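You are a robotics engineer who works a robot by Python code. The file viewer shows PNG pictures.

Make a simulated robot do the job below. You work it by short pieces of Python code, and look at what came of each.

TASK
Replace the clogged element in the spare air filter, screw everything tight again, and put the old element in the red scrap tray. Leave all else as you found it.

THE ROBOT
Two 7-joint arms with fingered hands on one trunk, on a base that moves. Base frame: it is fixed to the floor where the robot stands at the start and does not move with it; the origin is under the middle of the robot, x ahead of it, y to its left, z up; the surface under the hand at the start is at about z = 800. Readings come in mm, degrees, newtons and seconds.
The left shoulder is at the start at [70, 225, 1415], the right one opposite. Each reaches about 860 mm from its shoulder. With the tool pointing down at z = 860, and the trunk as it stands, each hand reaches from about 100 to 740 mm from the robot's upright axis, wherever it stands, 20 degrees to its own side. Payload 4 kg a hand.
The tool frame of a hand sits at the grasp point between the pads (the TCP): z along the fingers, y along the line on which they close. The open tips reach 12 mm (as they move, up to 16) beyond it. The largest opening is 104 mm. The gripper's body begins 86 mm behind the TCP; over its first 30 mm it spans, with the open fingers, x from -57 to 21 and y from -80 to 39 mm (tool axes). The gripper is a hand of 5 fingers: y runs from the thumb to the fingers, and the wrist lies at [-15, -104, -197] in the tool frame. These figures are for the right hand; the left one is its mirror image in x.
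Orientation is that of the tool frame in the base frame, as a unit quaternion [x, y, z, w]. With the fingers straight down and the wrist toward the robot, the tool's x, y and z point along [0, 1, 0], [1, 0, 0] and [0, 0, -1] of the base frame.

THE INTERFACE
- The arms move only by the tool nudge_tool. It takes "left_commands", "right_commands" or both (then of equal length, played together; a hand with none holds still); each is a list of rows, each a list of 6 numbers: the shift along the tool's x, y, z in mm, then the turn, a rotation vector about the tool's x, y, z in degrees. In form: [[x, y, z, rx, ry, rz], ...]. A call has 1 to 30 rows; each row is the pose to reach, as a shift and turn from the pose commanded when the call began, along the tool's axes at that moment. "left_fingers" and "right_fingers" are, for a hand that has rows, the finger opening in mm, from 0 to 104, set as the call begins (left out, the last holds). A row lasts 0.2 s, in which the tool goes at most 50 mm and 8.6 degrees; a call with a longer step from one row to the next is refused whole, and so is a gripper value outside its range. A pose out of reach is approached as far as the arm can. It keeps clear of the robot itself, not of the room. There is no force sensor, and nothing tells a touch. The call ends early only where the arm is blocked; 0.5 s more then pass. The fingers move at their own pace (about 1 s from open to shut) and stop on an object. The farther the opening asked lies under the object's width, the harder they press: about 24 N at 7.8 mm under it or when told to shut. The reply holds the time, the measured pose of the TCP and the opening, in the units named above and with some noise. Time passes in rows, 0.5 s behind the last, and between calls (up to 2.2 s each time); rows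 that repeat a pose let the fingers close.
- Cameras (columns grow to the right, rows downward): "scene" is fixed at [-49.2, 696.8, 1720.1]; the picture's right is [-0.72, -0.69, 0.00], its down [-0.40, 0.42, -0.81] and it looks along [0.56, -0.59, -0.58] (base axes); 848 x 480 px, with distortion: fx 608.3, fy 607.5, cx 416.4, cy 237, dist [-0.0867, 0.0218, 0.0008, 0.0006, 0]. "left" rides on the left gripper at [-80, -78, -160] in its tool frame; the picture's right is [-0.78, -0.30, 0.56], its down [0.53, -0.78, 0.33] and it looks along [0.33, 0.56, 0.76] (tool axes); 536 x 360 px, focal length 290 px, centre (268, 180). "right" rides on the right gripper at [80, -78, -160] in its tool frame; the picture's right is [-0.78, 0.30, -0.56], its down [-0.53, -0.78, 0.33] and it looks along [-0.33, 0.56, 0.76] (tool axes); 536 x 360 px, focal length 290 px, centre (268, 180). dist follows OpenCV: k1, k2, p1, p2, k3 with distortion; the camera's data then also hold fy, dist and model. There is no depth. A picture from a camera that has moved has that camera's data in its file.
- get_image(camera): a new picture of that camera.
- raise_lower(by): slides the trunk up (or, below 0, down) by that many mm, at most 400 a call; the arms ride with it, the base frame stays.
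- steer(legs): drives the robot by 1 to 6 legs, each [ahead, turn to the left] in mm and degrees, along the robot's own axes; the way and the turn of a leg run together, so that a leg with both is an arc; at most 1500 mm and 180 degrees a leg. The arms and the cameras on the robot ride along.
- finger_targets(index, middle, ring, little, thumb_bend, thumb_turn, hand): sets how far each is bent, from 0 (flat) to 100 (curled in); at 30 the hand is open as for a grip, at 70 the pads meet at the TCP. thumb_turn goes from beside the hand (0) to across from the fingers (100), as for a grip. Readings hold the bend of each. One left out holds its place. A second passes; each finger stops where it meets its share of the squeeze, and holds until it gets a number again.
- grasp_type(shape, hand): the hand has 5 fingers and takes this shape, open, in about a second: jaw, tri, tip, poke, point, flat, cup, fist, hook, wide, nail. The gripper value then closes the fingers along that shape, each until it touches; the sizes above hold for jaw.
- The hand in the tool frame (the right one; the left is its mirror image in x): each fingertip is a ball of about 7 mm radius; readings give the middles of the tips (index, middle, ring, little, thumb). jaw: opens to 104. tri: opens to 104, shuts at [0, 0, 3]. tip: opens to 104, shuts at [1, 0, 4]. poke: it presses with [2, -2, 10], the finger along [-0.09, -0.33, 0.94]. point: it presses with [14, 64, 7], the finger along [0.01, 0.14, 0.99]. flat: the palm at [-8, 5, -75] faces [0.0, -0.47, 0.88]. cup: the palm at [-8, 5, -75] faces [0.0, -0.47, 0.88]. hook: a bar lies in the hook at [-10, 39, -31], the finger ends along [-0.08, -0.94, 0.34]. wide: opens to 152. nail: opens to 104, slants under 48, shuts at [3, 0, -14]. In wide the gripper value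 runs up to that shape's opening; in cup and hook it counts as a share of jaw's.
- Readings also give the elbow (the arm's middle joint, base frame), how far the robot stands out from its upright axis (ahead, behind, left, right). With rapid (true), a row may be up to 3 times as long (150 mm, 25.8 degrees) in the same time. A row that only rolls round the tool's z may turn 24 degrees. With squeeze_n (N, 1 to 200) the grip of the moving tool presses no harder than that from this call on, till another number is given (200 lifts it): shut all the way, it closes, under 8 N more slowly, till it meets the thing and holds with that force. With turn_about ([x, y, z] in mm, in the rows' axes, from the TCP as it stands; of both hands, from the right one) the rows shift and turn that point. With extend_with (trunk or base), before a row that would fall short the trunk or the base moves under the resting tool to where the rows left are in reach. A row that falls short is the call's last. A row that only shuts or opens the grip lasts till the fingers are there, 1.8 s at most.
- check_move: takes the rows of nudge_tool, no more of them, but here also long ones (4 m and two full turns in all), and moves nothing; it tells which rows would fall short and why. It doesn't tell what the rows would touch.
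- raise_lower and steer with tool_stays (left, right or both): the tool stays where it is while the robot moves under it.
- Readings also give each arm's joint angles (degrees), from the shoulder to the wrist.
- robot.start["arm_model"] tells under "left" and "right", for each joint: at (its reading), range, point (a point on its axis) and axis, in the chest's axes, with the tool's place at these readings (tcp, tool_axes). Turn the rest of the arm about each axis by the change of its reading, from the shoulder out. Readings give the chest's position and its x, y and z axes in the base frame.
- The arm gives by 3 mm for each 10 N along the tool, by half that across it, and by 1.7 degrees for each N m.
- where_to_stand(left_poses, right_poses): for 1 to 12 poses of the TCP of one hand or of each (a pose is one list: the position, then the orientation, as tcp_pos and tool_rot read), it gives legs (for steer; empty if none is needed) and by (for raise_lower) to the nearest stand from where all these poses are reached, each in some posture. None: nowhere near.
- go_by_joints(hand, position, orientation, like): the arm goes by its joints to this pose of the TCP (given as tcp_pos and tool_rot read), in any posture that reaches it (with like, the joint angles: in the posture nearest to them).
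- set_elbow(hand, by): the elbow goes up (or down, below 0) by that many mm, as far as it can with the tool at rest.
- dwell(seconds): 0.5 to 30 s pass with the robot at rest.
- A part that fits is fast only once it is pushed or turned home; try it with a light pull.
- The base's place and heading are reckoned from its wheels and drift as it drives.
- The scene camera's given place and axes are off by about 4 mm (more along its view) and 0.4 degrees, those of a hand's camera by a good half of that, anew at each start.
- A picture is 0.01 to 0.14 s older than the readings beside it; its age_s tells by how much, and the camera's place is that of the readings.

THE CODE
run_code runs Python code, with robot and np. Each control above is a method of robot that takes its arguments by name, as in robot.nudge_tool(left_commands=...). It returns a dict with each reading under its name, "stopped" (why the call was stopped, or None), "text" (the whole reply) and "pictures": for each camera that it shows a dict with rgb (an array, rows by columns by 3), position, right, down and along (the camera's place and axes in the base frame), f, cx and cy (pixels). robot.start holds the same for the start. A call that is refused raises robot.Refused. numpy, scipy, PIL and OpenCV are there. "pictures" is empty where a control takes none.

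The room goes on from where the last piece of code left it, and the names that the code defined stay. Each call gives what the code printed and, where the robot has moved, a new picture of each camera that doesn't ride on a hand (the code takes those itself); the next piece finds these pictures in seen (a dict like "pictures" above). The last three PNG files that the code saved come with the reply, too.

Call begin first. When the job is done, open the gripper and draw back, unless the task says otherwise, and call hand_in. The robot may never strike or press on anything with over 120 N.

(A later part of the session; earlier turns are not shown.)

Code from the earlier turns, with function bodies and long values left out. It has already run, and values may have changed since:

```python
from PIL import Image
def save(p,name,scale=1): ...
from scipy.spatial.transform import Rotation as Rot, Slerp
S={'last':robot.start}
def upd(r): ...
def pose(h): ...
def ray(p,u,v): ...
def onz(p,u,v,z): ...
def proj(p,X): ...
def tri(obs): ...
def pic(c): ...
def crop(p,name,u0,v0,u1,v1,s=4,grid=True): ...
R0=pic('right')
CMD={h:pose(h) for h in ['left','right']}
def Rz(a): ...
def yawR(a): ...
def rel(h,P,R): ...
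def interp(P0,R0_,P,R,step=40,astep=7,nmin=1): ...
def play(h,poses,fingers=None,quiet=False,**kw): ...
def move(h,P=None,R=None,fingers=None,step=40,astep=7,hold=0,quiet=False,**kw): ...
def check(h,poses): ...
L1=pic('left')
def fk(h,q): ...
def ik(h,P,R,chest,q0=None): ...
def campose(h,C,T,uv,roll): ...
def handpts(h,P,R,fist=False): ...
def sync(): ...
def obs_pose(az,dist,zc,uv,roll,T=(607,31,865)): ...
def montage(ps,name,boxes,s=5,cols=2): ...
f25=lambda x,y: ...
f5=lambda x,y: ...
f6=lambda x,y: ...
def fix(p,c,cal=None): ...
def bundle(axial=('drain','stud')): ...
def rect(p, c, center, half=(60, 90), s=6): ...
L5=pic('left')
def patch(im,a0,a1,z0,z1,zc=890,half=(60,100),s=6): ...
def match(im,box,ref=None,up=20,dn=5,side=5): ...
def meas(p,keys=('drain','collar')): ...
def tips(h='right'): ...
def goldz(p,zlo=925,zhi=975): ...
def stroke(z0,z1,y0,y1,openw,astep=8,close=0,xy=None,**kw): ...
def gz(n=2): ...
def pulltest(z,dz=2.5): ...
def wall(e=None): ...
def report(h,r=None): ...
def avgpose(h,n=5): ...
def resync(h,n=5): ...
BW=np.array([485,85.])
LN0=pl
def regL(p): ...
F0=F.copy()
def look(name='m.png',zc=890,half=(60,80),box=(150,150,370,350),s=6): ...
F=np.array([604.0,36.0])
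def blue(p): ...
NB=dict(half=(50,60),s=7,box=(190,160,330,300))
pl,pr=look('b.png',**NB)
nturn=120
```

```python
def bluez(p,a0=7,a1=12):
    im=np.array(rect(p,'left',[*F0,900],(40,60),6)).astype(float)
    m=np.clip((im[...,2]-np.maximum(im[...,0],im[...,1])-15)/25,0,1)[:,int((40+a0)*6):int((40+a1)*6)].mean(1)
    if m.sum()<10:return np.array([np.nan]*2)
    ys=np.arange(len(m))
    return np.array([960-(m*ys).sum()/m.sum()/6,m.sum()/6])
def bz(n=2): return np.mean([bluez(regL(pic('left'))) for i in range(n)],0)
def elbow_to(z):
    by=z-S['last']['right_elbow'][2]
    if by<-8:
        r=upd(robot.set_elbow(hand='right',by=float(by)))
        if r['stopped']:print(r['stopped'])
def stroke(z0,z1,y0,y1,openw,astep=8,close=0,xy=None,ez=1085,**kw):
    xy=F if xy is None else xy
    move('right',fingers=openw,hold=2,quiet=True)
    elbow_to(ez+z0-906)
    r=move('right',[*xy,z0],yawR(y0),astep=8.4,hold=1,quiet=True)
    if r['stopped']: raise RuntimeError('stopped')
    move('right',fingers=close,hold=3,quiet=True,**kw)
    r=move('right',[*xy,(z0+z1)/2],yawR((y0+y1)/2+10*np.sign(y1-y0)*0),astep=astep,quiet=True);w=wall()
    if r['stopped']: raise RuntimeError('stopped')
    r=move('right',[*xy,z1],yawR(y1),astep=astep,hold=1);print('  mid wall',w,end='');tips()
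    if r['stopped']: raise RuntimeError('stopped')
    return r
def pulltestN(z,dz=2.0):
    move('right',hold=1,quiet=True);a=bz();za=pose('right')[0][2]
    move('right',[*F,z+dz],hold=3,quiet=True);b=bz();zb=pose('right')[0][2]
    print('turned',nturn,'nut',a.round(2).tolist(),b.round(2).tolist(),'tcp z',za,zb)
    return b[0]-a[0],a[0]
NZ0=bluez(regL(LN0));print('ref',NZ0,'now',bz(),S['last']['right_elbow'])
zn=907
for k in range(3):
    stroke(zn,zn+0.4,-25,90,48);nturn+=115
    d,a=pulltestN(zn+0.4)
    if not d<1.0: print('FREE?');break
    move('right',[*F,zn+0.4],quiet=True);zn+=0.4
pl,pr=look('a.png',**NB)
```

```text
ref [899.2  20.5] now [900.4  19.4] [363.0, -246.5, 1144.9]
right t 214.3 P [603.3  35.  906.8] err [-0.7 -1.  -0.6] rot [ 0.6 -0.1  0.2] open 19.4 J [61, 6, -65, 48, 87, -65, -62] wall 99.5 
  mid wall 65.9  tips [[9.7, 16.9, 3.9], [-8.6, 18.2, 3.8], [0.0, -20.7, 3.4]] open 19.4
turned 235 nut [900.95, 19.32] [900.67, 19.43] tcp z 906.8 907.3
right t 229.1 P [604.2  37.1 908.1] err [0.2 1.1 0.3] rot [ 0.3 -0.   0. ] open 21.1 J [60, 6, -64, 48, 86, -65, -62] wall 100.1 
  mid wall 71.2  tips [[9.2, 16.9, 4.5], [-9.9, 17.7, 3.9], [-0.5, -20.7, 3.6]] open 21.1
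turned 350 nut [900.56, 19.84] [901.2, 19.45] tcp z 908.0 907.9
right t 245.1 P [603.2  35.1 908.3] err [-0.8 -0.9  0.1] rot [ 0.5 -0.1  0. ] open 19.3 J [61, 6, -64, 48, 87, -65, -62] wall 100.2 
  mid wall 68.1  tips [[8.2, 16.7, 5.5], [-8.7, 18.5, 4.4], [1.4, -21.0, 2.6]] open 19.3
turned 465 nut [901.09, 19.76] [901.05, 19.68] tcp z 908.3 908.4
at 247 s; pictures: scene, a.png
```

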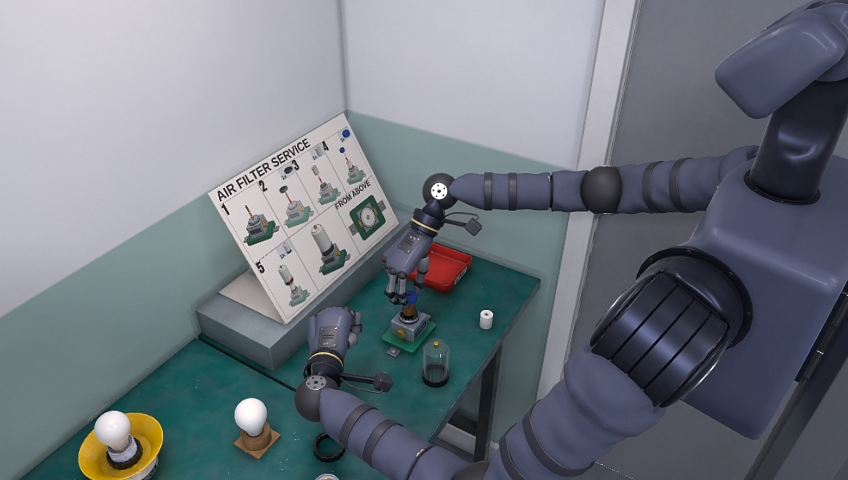

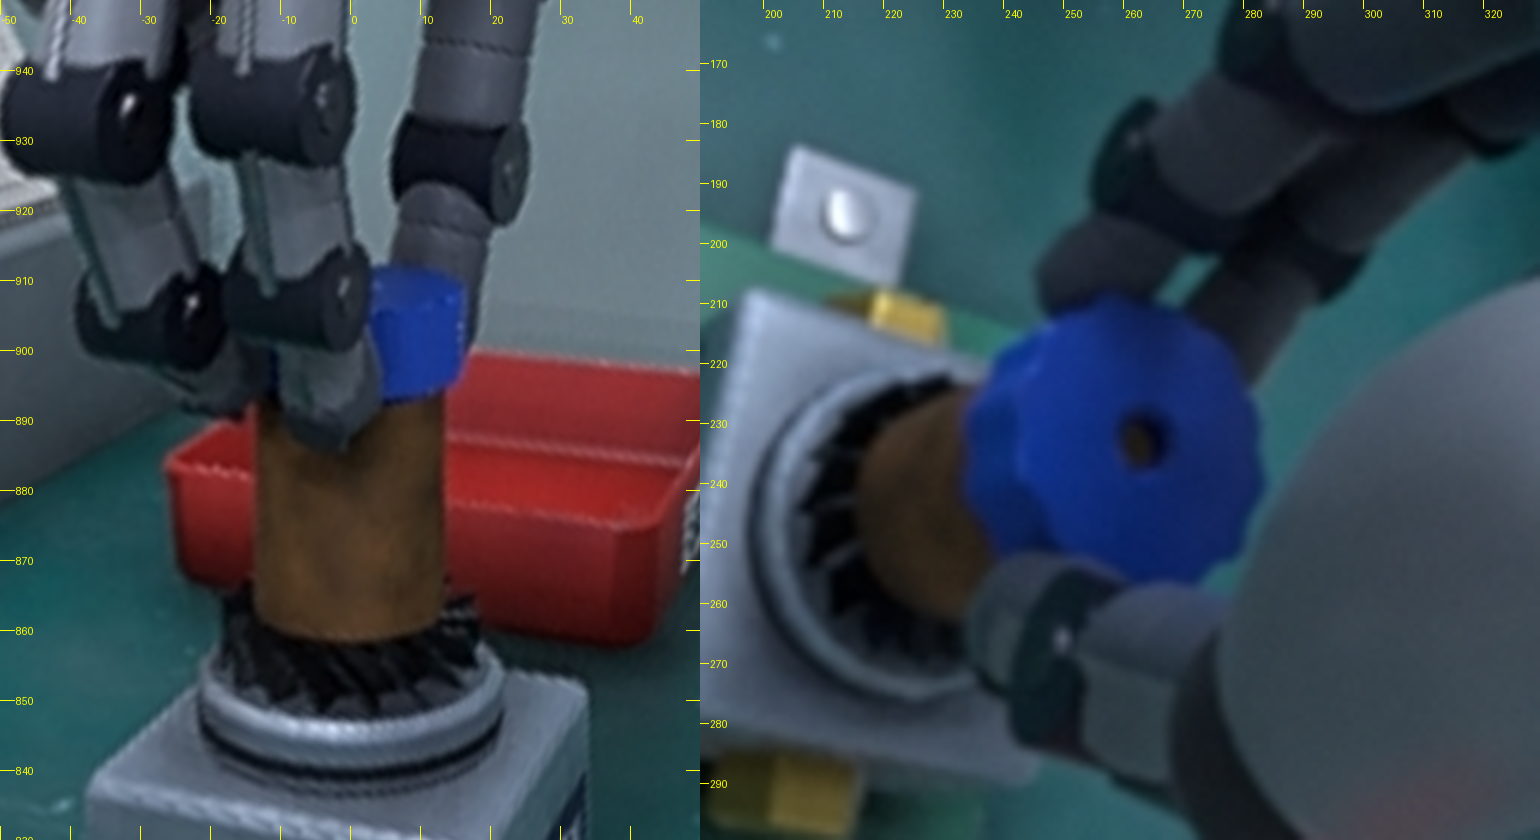

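```python
zn=908.0
move('right',[*F,zn+0.2],quiet=True)
for k in range(6):
    stroke(zn,zn+0.4,-25,90,46);nturn+=115
    d,a=pulltestN(zn+0.4)
    if not d<1.0: print('FREE?');break
    move('right',[*F,zn+0.4],quiet=True);zn+=0.32
pl,pr=look('a.png',**NB)
```

```text
right t 260.4 P [603.3  35.8 908. ] err [-0.7 -0.2 -0.4] rot [ 0.5 -0.1  0.1] open 21.4 J [61, 6, -65, 48, 87, -64, -62] wall 98.6 
  mid wall 63.8  tips [[8.1, 18.4, 3.2], [-9.3, 19.4, 4.3], [1.4, -20.1, 2.7]] open 21.4
turned 580 nut [901.65, 19.73] [901.69, 19.59] tcp z 908.0 908.2
right t 275.1 P [603.1  36.  908.9] err [-0.9  0.   0.2] rot [ 0.2 -0.1  0. ] open 21.5 J [61, 6, -66, 49, 88, -64, -61] wall 98.5 
  mid wall 63.2  tips [[10.2, 17.4, 4.0], [-8.3, 19.4, 3.5], [0.1, -20.2, 3.0]] open 21.5
turned 695 nut [901.95, 19.77] [902.2, 19.54] tcp z 908.9 909.0
right t 289.6 P [603.4  34.4 908. ] err [-0.6 -1.6 -1. ] rot [ 0.1 -0.1  0.1] open 22.9 J [61, 6, -65, 48, 87, -65, -62] wall 102.5 
  mid wall 68.3  tips [[9.2, 18.6, 3.6], [-7.8, 20.5, 4.0], [0.2, -20.2, 2.8]] open 22.9
turned 810 nut [902.14, 19.51] [902.24, 19.4] tcp z 908.0 908.3
right t 304.2 P [603.9  34.7 908.8] err [-0.1 -1.3 -0.6] rot [ 0.5 -0.   0. ] open 22.2 J [61, 6, -65, 48, 87, -65, -62] wall 99.3 
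  mid wall 68.2  tips [[9.3, 19.2, 4.8], [-8.0, 19.0, 3.1], [-0.2, -19.7, 3.1]] open 22.2
turned 925 nut [902.56, 19.85] [902.41, 19.99] tcp z 908.9 909.0
right t 319.1 P [603.8  34.5 909.6] err [-0.2 -1.5 -0.1] rot [ 0.2 -0.2  0.1] open 22.2 J [61, 6, -64, 48, 86, -65, -62] wall 100.2 
  mid wall 68.6  tips [[8.6, 18.8, 4.1], [-9.1, 18.1, 4.1], [0.3, -20.1, 2.4]] open 22.2
turned 1040 nut [902.25, 20.22] [902.25, 20.19] tcp z 909.7 909.9
right t 333.4 P [603.7  35.6 909.5] err [-0.3 -0.4 -0.5] rot [0.2 0.1 0.2] open 21.5 J [61, 6, -65, 49, 87, -65, -62] wall 96.2 
  mid wall 66.3  tips [[8.7, 18.0, 4.2], [-9.0, 18.5, 3.6], [0.8, -20.4, 3.3]] open 21.5
turned 1155 nut [903.59, 19.83] [904.54, 20.1] tcp z 909.9 910.3
at 335 s; pictures: scene, a.png
```

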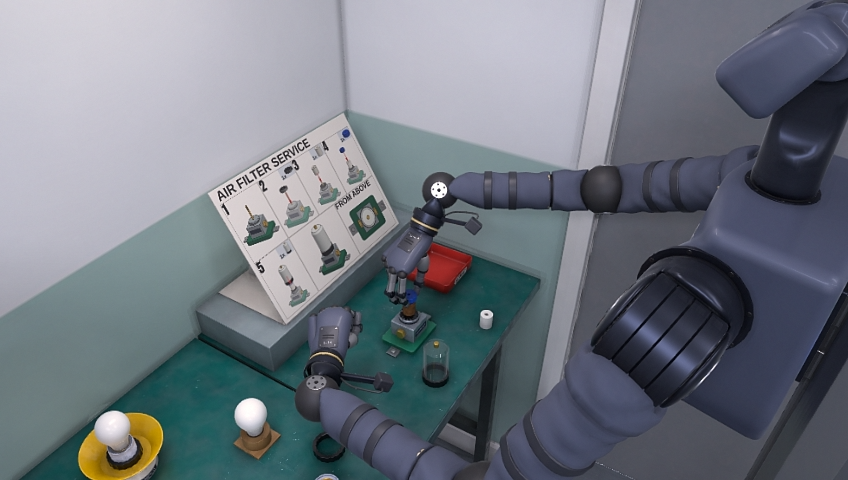

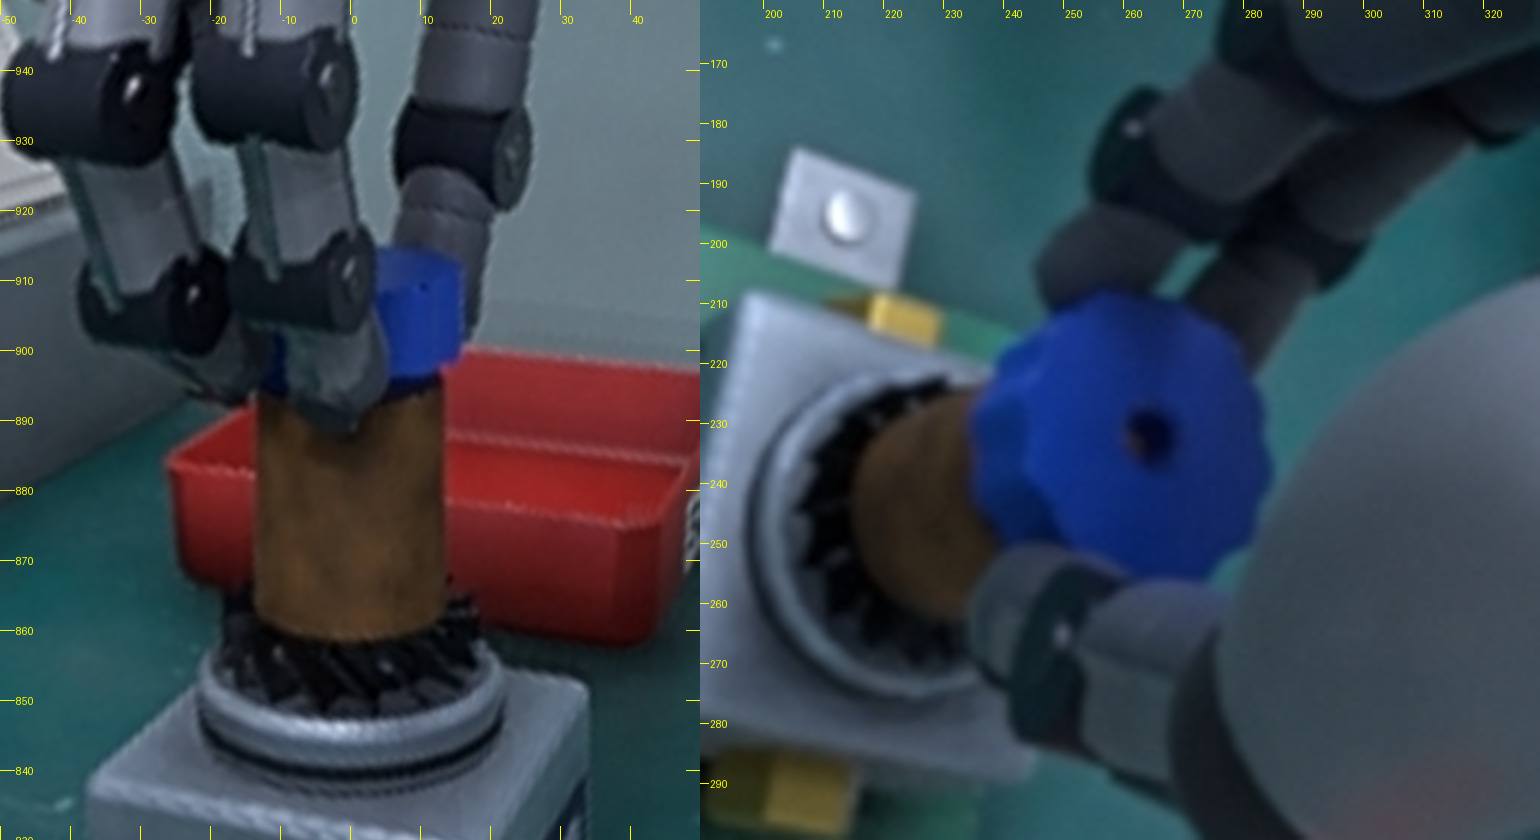

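```python
zc=CMD['right'][0][2];print(zc)
d,a=pulltestN(zc,3.5)
if d>2:
    move('right',[*F,zc+9],step=2,hold=2);print(bz())
    move('right',[*F,935],step=4,hold=1);tips()
    elbow_to(1105)
    move('right',[*F,935],yawR(60),astep=6)
    move('right',[*F,935],yawR(30),astep=6,hold=2);tips()
pl,pr=look('a.png',zc=900,**NB);LNh=pl;RNh=pr
```

```text
910.0000000000002
turned 1155 nut [903.69, 20.05] [906.09, 19.25] tcp z 910.2 912.4
right t 337.9 P [602.2  37.7 918. ] err [-1.8  1.7 -1. ] rot [ 0.2 -0.   0. ] open 21.3 J [61, 6, -64, 50, 86, -66, -60] wall 99.4 
[911.   18.7]
right t 339.2 P [604.5  36.3 934.8] err [ 0.5  0.3 -0.2] rot [ 0.2 -0.   0. ] open 21.3 J [62, 7, -64, 52, 86, -67, -58] wall 91.5 
  tips [[8.9, 16.9, 4.2], [-9.0, 18.5, 3.6], [-0.2, -20.2, 3.0]] open 21.3
right t 341.8 P [603.1  37.9 933.9] err [-0.9  1.9 -1.1] rot [ 0.   0.1 -0. ] open 21.4 J [43, 2, -35, 71, 41, -73, -26] wall 130.9 
right t 343.4 P [602.7  37.1 934. ] err [-1.3  1.1 -1. ] rot [-0.  -0.3 -0.2] open 21.4 J [40, 2, -41, 80, 20, -72, 13] wall 133.5 
  tips [[8.1, 17.4, 4.1], [-9.6, 18.9, 4.0], [-0.6, -20.3, 1.7]] open 21.4
at 343 s; pictures: scene, a.png
```

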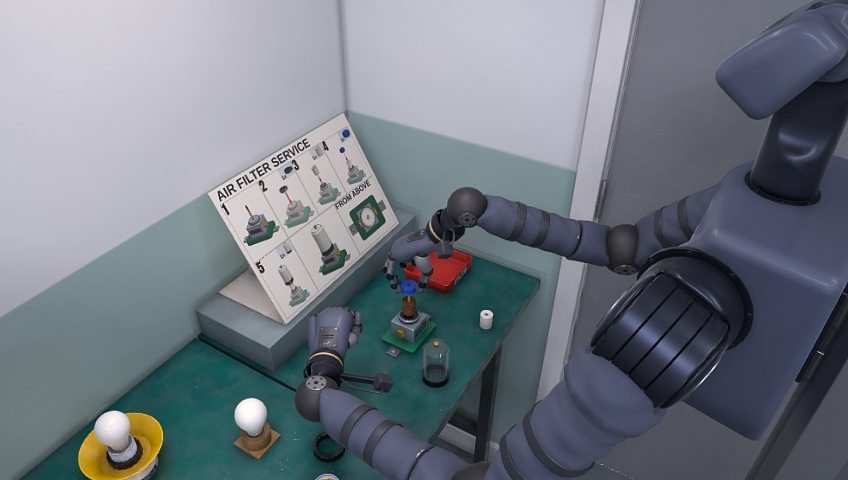

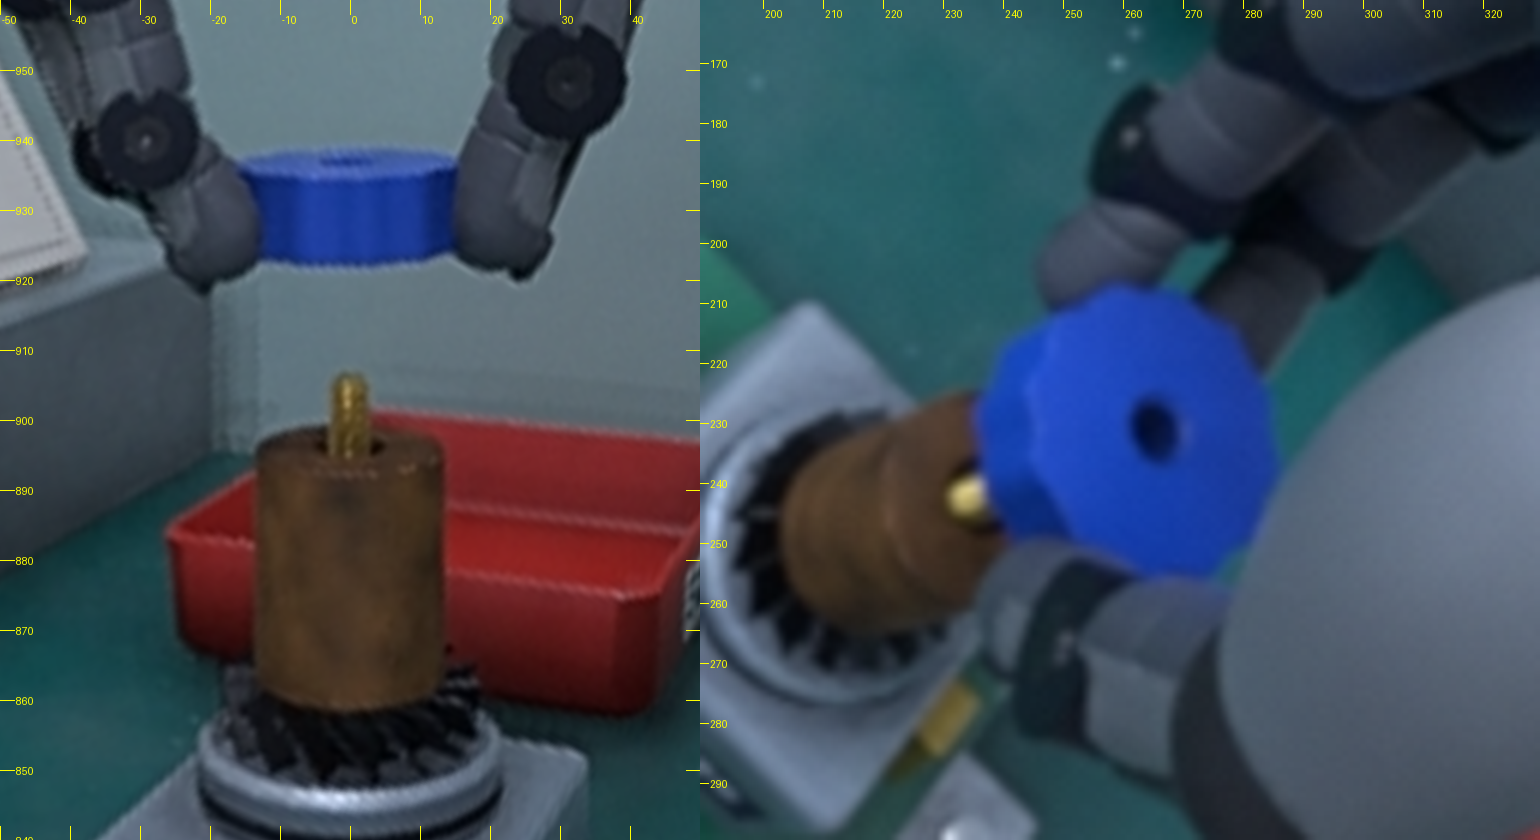

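```python
NW=np.array([495,-12.])
move('right',[*F,945],quiet=True)
move('right',[*NW,945],yawR(30),step=25)
move('right',[*NW,825],step=20,hold=2)
for z in [817,814,812,810,808]:
    move('right',[*NW,z],step=3,hold=2)
tips()
pr=pic('right');save(pr,'right.png',2)
```

```text
right t 345.5 P [494.1 -11.  945.2] err [-0.9  1.   0.2] rot [ 0.1 -0.3 -0.1] open 21.4 J [30, 17, -46, 110, 20, -82, 24] wall 62.8 
right t 347.2 P [494.6 -11.5 823.4] err [-0.4  0.5 -1.6] rot [-0.1 -0.1  0.1] open 21.4 J [22, 17, -50, 95, 14, -62, 23] wall 69.3 
right t 348.3 P [493.8 -12.3 817. ] err [-1.2 -0.3  0. ] rot [-0.1 -0.1  0.1] open 21.4 J [22, 17, -51, 94, 14, -60, 22] wall 69.9 
right t 349.0 P [494.3 -11.2 813.6] err [-0.7  0.8 -0.4] rot [-0.1 -0.1  0.1] open 21.4 J [22, 17, -51, 94, 14, -60, 22] wall 70.8 
right t 349.8 P [494.1 -10.7 811.6] err [-0.9  1.3 -0.4] rot [-0.  -0.3  0.1] open 21.4 J [22, 17, -51, 93, 14, -60, 22] wall 70.8 
right t 350.5 P [493.8 -10.3 811.3] err [-1.2  1.7  1.3] rot [ 0.1 -0.3 -0.1] open 22.0 J [22, 17, -51, 93, 14, -59, 22] wall 76.2 
right t 351.2 P [493.8 -10.4 811.3] err [-1.2  1.6  3.3] rot [ 0.2 -0.4 -0. ] open 22.0 J [22, 17, -51, 93, 14, -59, 22] wall 74.9 
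  tips [[8.1, 17.4, 4.1], [-8.7, 19.8, 4.0], [-1.9, -20.2, 1.8]] open 22.0
at 351 s; pictures: scene, right.png
```

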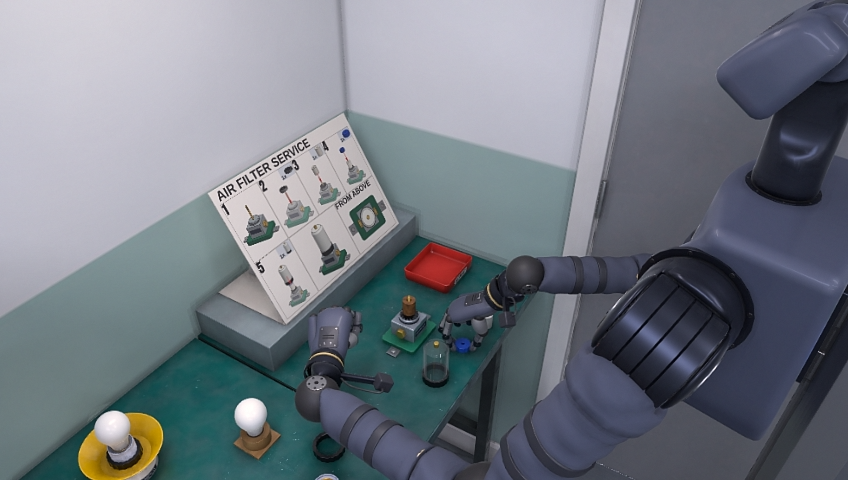

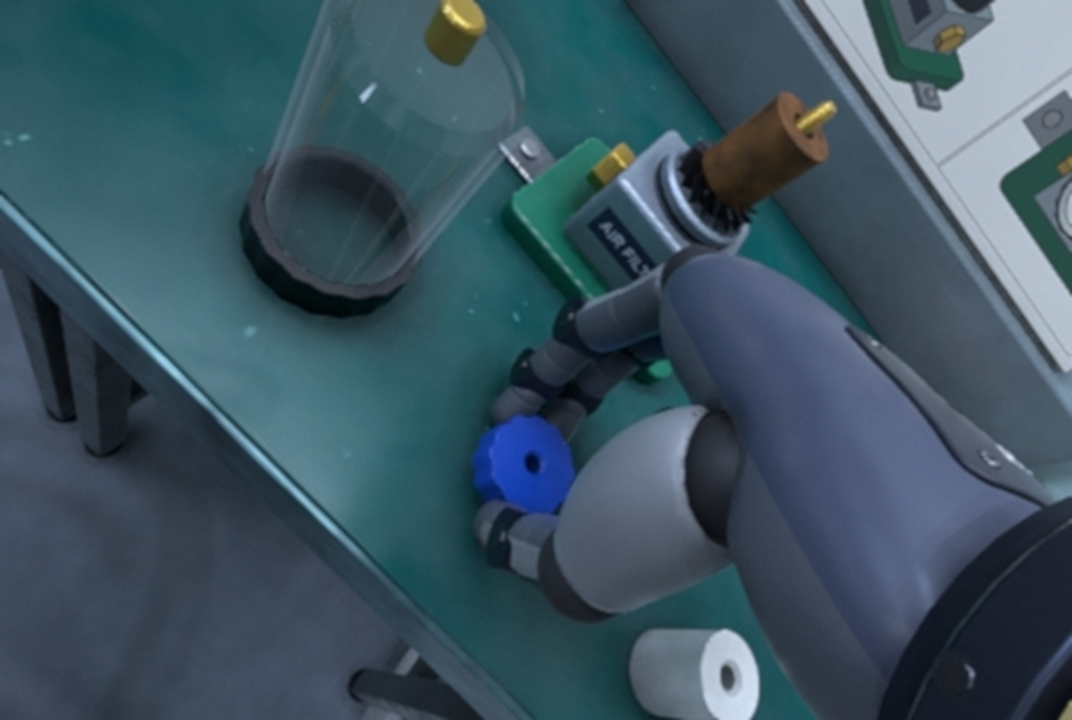

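```python
move('right',[*NW,812.3],hold=1,quiet=True)
move('right',fingers=30,hold=3,quiet=True)
move('right',fingers=46,hold=3);tips()
RNset=pic('right');PNset=pose('right')
move('right',[*NW,870],step=15,hold=2)
RNup=pic('right')
move('right',[*NW,940],step=25)
montage([RNset,RNup],'m.png',[(170,170,330,310)]*2)
```

```text
right t 355.7 P [494.1 -11.7 812.6] err [-0.9  0.3  0.3] rot [-0.  -0.3 -0. ] open 42.7 J [22, 17, -51, 93, 14, -60, 22] wall 71.2 
  tips [[9.1, 29.7, 4.6], [-10.0, 28.8, 4.8], [0.4, -30.0, 2.5]] open 42.7
right t 357.1 P [493.9 -12.4 869.5] err [-1.1 -0.4 -0.5] rot [ 0.  -0.2 -0. ] open 44.3 J [24, 18, -49, 102, 16, -69, 23] wall 67.7 
right t 358.1 P [493.5 -11.4 940.4] err [-1.5  0.6  0.4] rot [-0.  -0.3 -0. ] open 44.3 J [29, 17, -46, 109, 20, -81, 24] wall 64.6
at 358 s; pictures: scene, m.png
```

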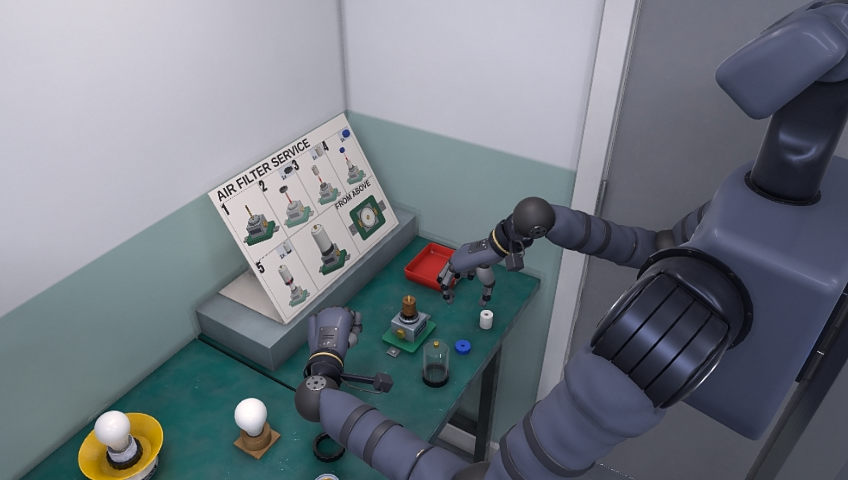

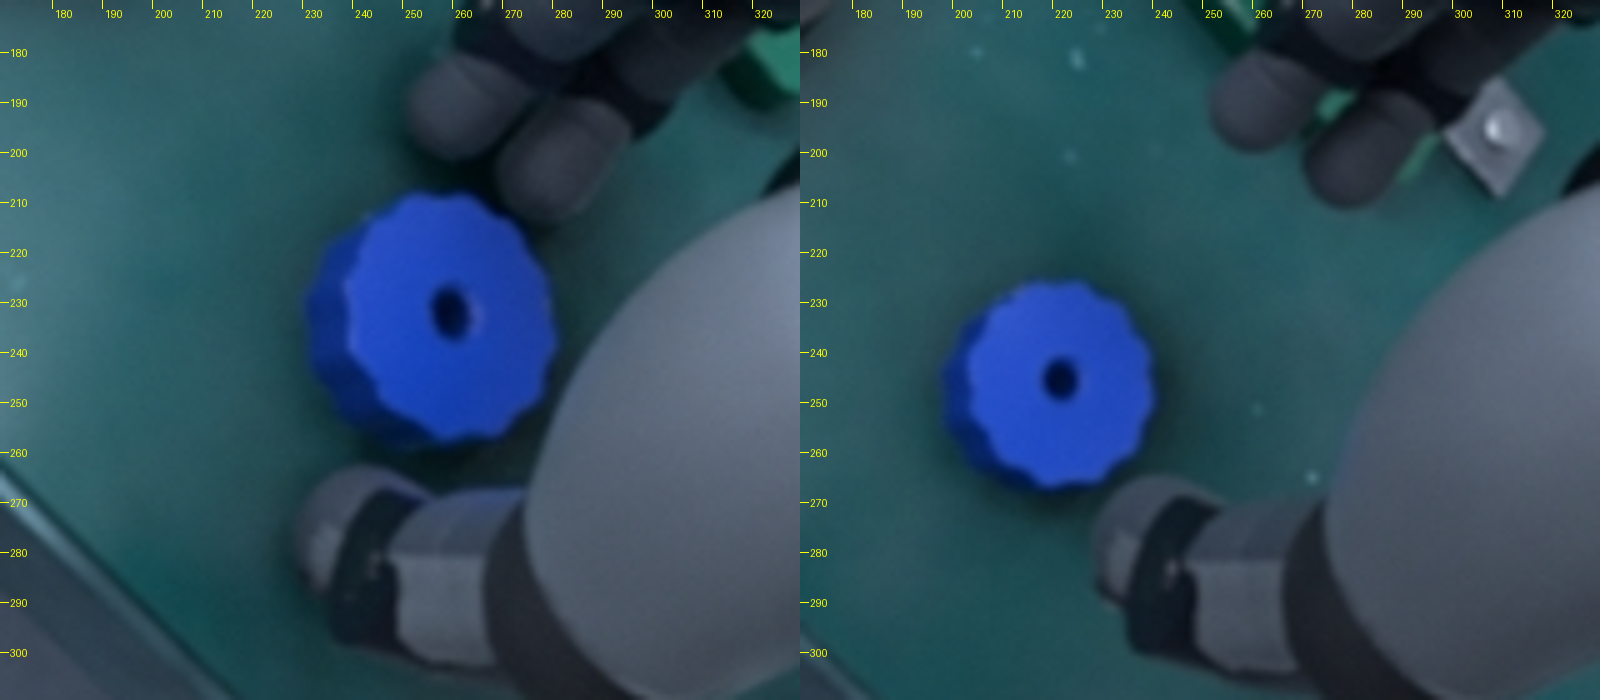

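```python
move('right',[*F,940],yawR(30),step=25,fingers=46)
move('right',[*F,888],step=10,hold=2)
EB=dict(half=(50,60),s=7,box=(190,160,330,300))
pl,pr=look('a.png',**EB);RE0=pr
move('right',fingers=0,squeeze_n=10,hold=6);tips()
pl,pr=look('b.png',**EB);RE1=pr
```

```text
right t 359.7 P [603.1  36.3 940. ] err [-0.9  0.3  0. ] rot [-0.1 -0.1 -0. ] open 45.2 J [42, 5, -46, 80, 23, -72, 16] wall 115.7 
right t 361.5 P [604.1  36.1 887.9] err [ 0.1  0.1 -0.1] rot [-0.1 -0.1 -0. ] open 45.2 J [40, 4, -47, 74, 21, -64, 15] wall 122.4 
right t 364.3 P [603.8  35.8 887.8] err [-0.2 -0.2 -0.2] rot [-0.  -0.3 -0. ] open 19.6 J [39, 4, -47, 74, 21, -64, 15] wall 120.9 
  tips [[8.9, 15.3, 4.4], [-8.7, 17.8, 3.9], [-0.1, -16.7, 3.2]] open 19.6
at 364 s; pictures: scene, a.png, b.png
```

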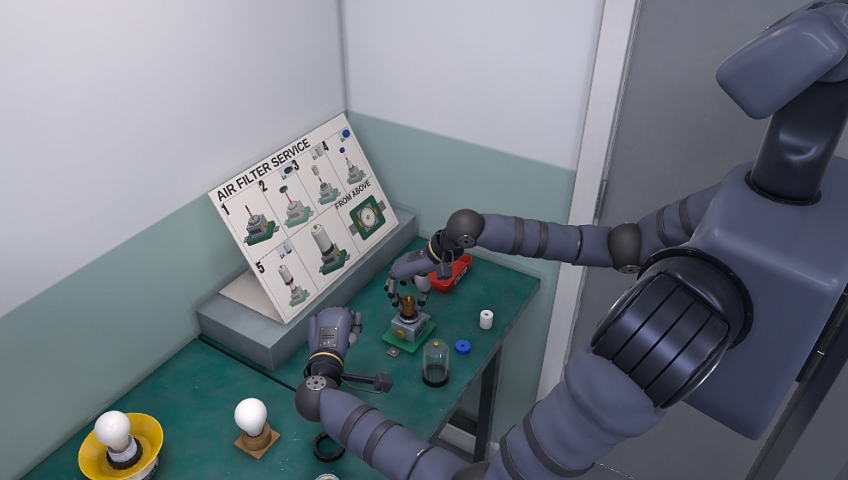

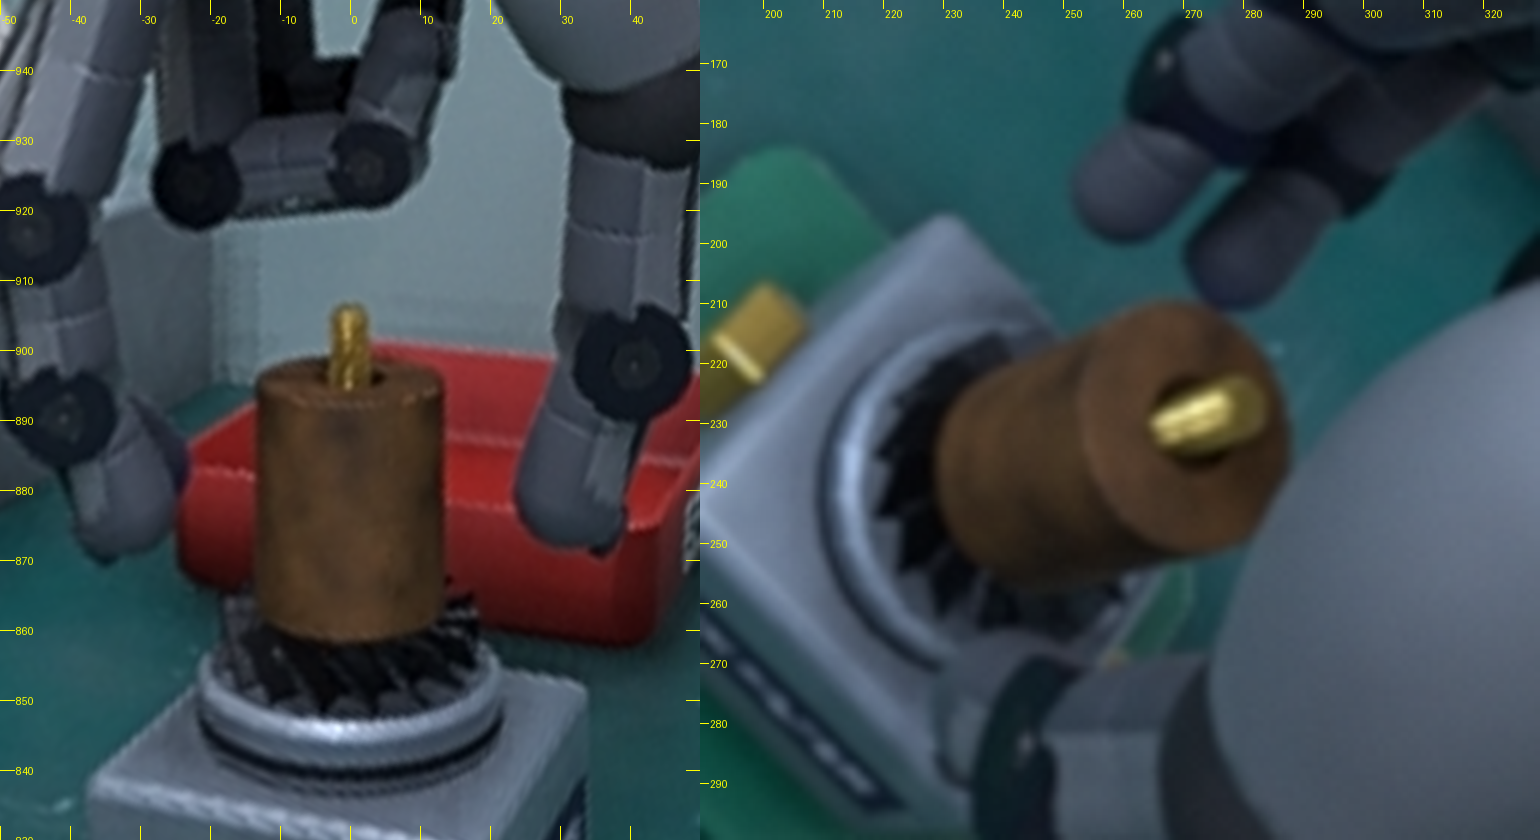

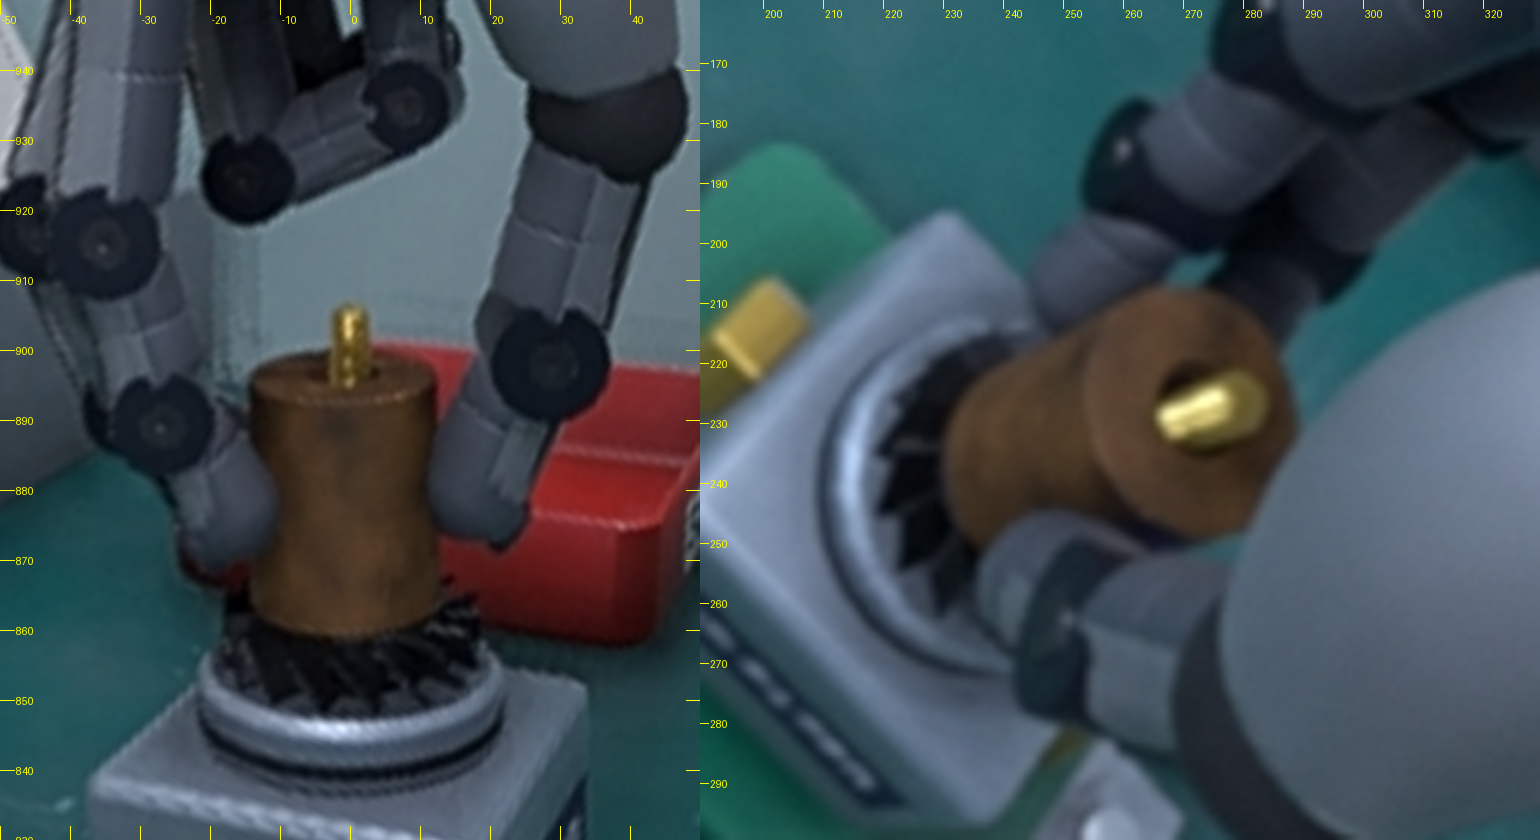

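```python
FE=F+0.7*np.array([-0.87,-0.5])
move('right',[*FE,900],step=3,hold=1,quiet=True)
pl,pr=look('a.png',**EB)
move('right',[*FE,940],step=5,hold=2);tips()
pl,pr=look('b.png',zc=900,**EB);RE2=pr;LE2=pl
```

```text
right t 367.9 P [601.7  36.3 939.5] err [-1.7  0.6 -0.5] rot [-0.  -0.3 -0. ] open 20.1 J [43, 5, -46, 80, 23, -71, 17] wall 113.6 
  tips [[8.6, 16.8, 4.6], [-7.8, 17.6, 4.1], [-0.6, -17.4, 3.0]] open 20.1
at 368 s; pictures: scene, a.png, b.png
```

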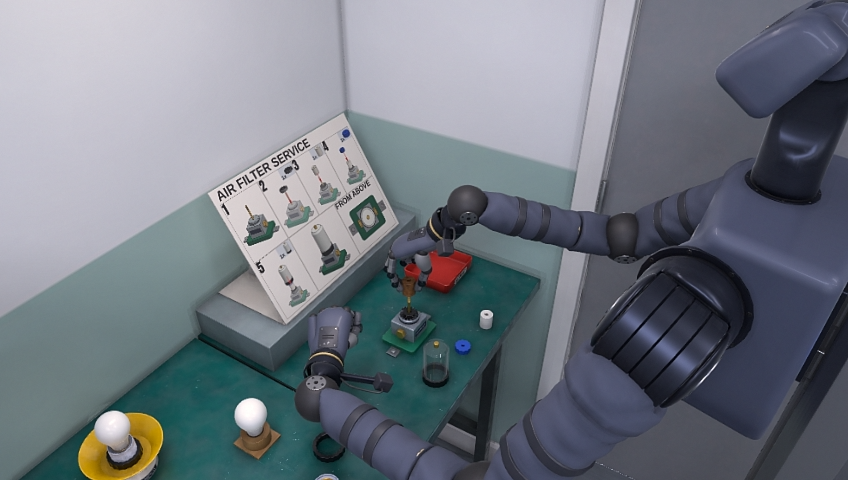

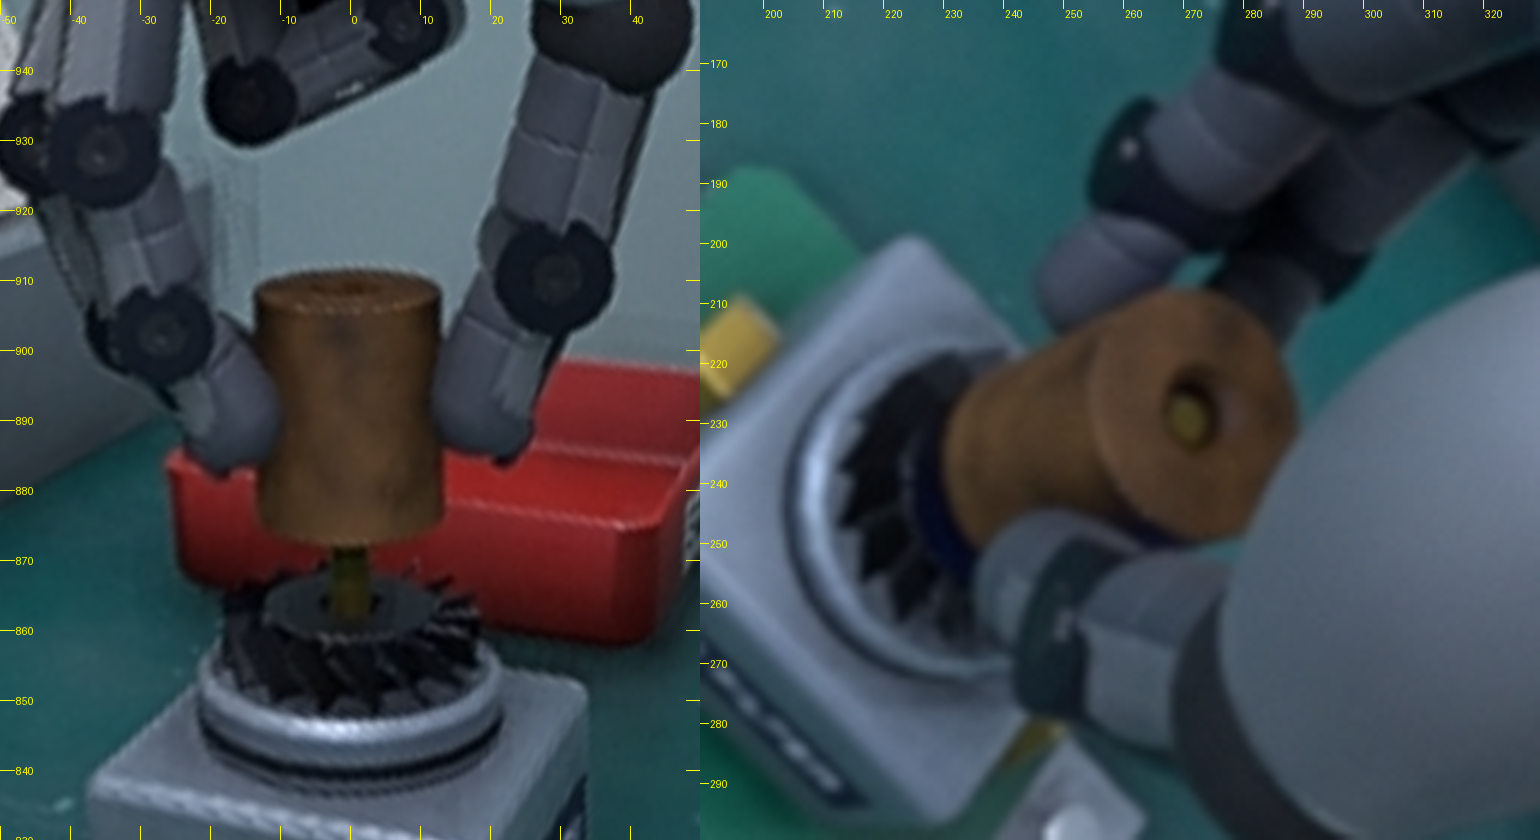

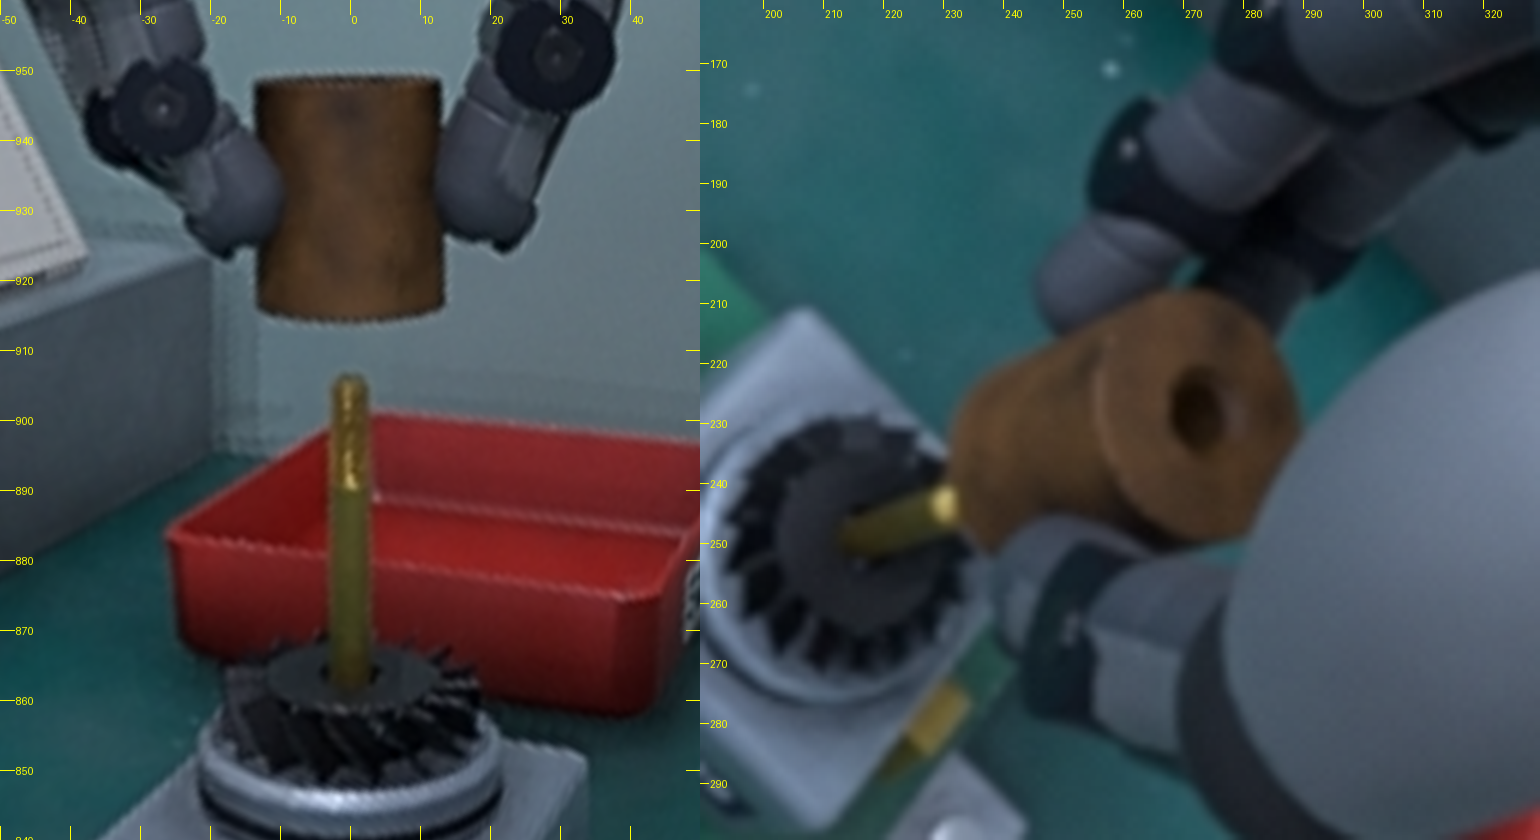

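```python
for u,v in [(305,283),(447,335),(425,467),(256,415)]:
    print(onz(fix(R0,'right'),u/2,v/2,828))
for u,v in [(902,140),(1066,58),(1098,222),(925,290)]:
    print(onz(fix(L1,'left'),u/2.5,v/2.5,828))
print(S['last']['right_elbow'])
move('right',[*F,945],yawR(10))
r=upd(robot.set_elbow(hand='right',by=-25));print(r['right_elbow'],wall(),r['right_joint angles'])
for P in [(630,-20,940),(655,-80,930),(685,-140,920)]:
    move('right',P,yawR(5),step=20)
    print(S['last']['right_elbow'])
    if wall()<75:break
pr=pic('right');save(pr,'right.png',2)
```

```text
[740.4 -91.5 828. ]
[ 772.4 -211.   828. ]
[ 657.  -242.6  828. ]
[ 630.8 -115.9  828. ]
[ 777.7 -215.   828. ]
[ 660.3 -237.   828. ]
[ 622.1 -102.4  828. ]
[727.1 -75.  828. ]
[303.0, -241.1, 1061.3]
right t 369.1 P [603.   36.6 943.5] err [-1.   0.6 -1.5] rot [ 0.2 -0.1  0.1] open 20.1 J [41, 0, -46, 81, 8, -79, 37] wall 137.1 
[262.6, -164.7, 1036.2] 196.9 [33.8, -8.6, -31.8, 81.1, -3.5, -80.0, 24.0]
right t 371.5 P [628.9 -18.7 939.1] err [-1.1  1.3 -0.9] rot [0.3 0.  0.1] open 20.5 J [40, 4, -40, 80, 8, -78, 35] wall 121.0 
[294.4, -235.4, 1050.4]
right t 372.9 P [654.2 -79.8 929.2] err [-0.8  0.2 -0.8] rot [0.1 0.1 0.1] open 20.5 J [41, 10, -37, 78, 13, -74, 30] wall 90.9 
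[298.2, -265.4, 1059.2]
right t 374.2 P [ 683.8 -138.7  920.2] err [-1.2  1.3  0.2] rot [ 0.1 -0.1  0.2] open 20.4 J [43, 14, -34, 71, 19, -68, 23] wall 61.8 
[302.8, -294.2, 1068.6]
at 374 s; pictures: scene, right.png
```

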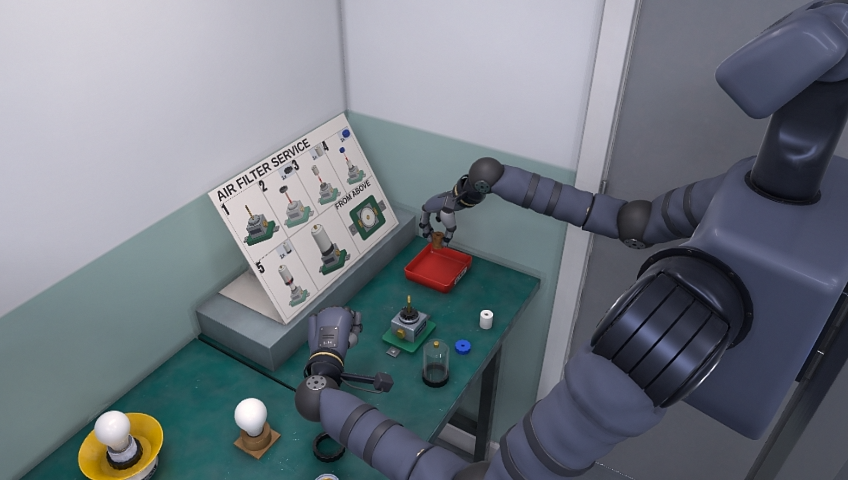

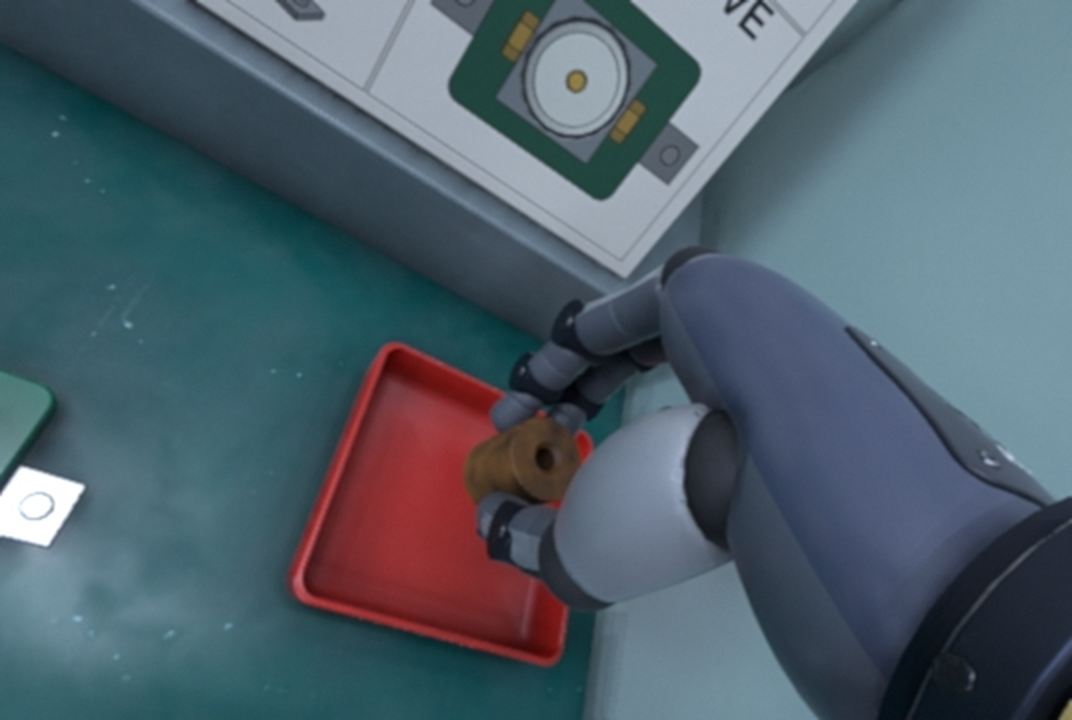

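```python
def tuck(lim=90,by=-15):
    for i in range(3):
        if wall()>=lim:break
        r=upd(robot.set_elbow(hand='right',by=by));print('  tuck',r['right_elbow'],wall(),r['stopped'] or '')
tuck(110)
TW=np.array([693,-146.])
move('right',[*TW,875],yawR(5),step=25);tuck()
move('right',[*TW,836],step=20,hold=1);tuck()
for z in [830,828,826,824,822]:
    move('right',[*TW,z],step=3,hold=2)
    if pose('right')[0][2]-z>2.0:break
tips()
pr=pic('right');save(pr,'right.png',2)
```

```text
tuck [295.6, -276.2, 1058.4] 80.9 
  tuck [287.9, -247.2, 1046.6] 110.9 
right t 376.7 P [ 692.7 -146.   874.7] err [-0.3  0.  -0.3] rot [-0.1 -0.1  0.1] open 20.5 J [40, 8, -25, 62, 12, -61, 15] wall 97.0 
right t 377.7 P [ 691.9 -145.7  834.4] err [-1.1  0.3 -1.6] rot [-0.1 -0.1  0.1] open 20.5 J [39, 6, -26, 56, 12, -54, 15] wall 106.9 
right t 378.6 P [ 692.2 -145.2  829.6] err [-0.8  0.8 -0.4] rot [-0.1 -0.1  0.1] open 20.5 J [39, 6, -26, 54, 12, -53, 15] wall 105.5 
right t 379.3 P [ 692.1 -145.   827.4] err [-0.9  1.  -0.6] rot [-0.1 -0.1  0.1] open 20.5 J [39, 6, -26, 54, 12, -52, 15] wall 107.9 
right t 380.0 P [ 691.1 -145.5  825.2] err [-1.9  0.5 -0.8] rot [-0.1 -0.1  0.1] open 20.5 J [39, 6, -26, 54, 12, -52, 14] wall 105.3 
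right t 380.7 P [ 692.6 -145.5  823.3] err [-0.4  0.5 -0.7] rot [-0.1 -0.2  0.1] open 20.5 J [39, 6, -26, 53, 12, -52, 14] wall 105.3 
right t 381.4 P [ 692.9 -145.4  822.8] err [-0.1  0.6  0.8] rot [-0.1 -0.2  0.1] open 20.6 J [39, 6, -26, 53, 12, -51, 14] wall 107.3 
  tips [[9.0, 15.2, 3.6], [-8.9, 16.3, 2.9], [-0.5, -16.9, 2.6]] open 20.6
at 381 s; pictures: scene, right.png
```

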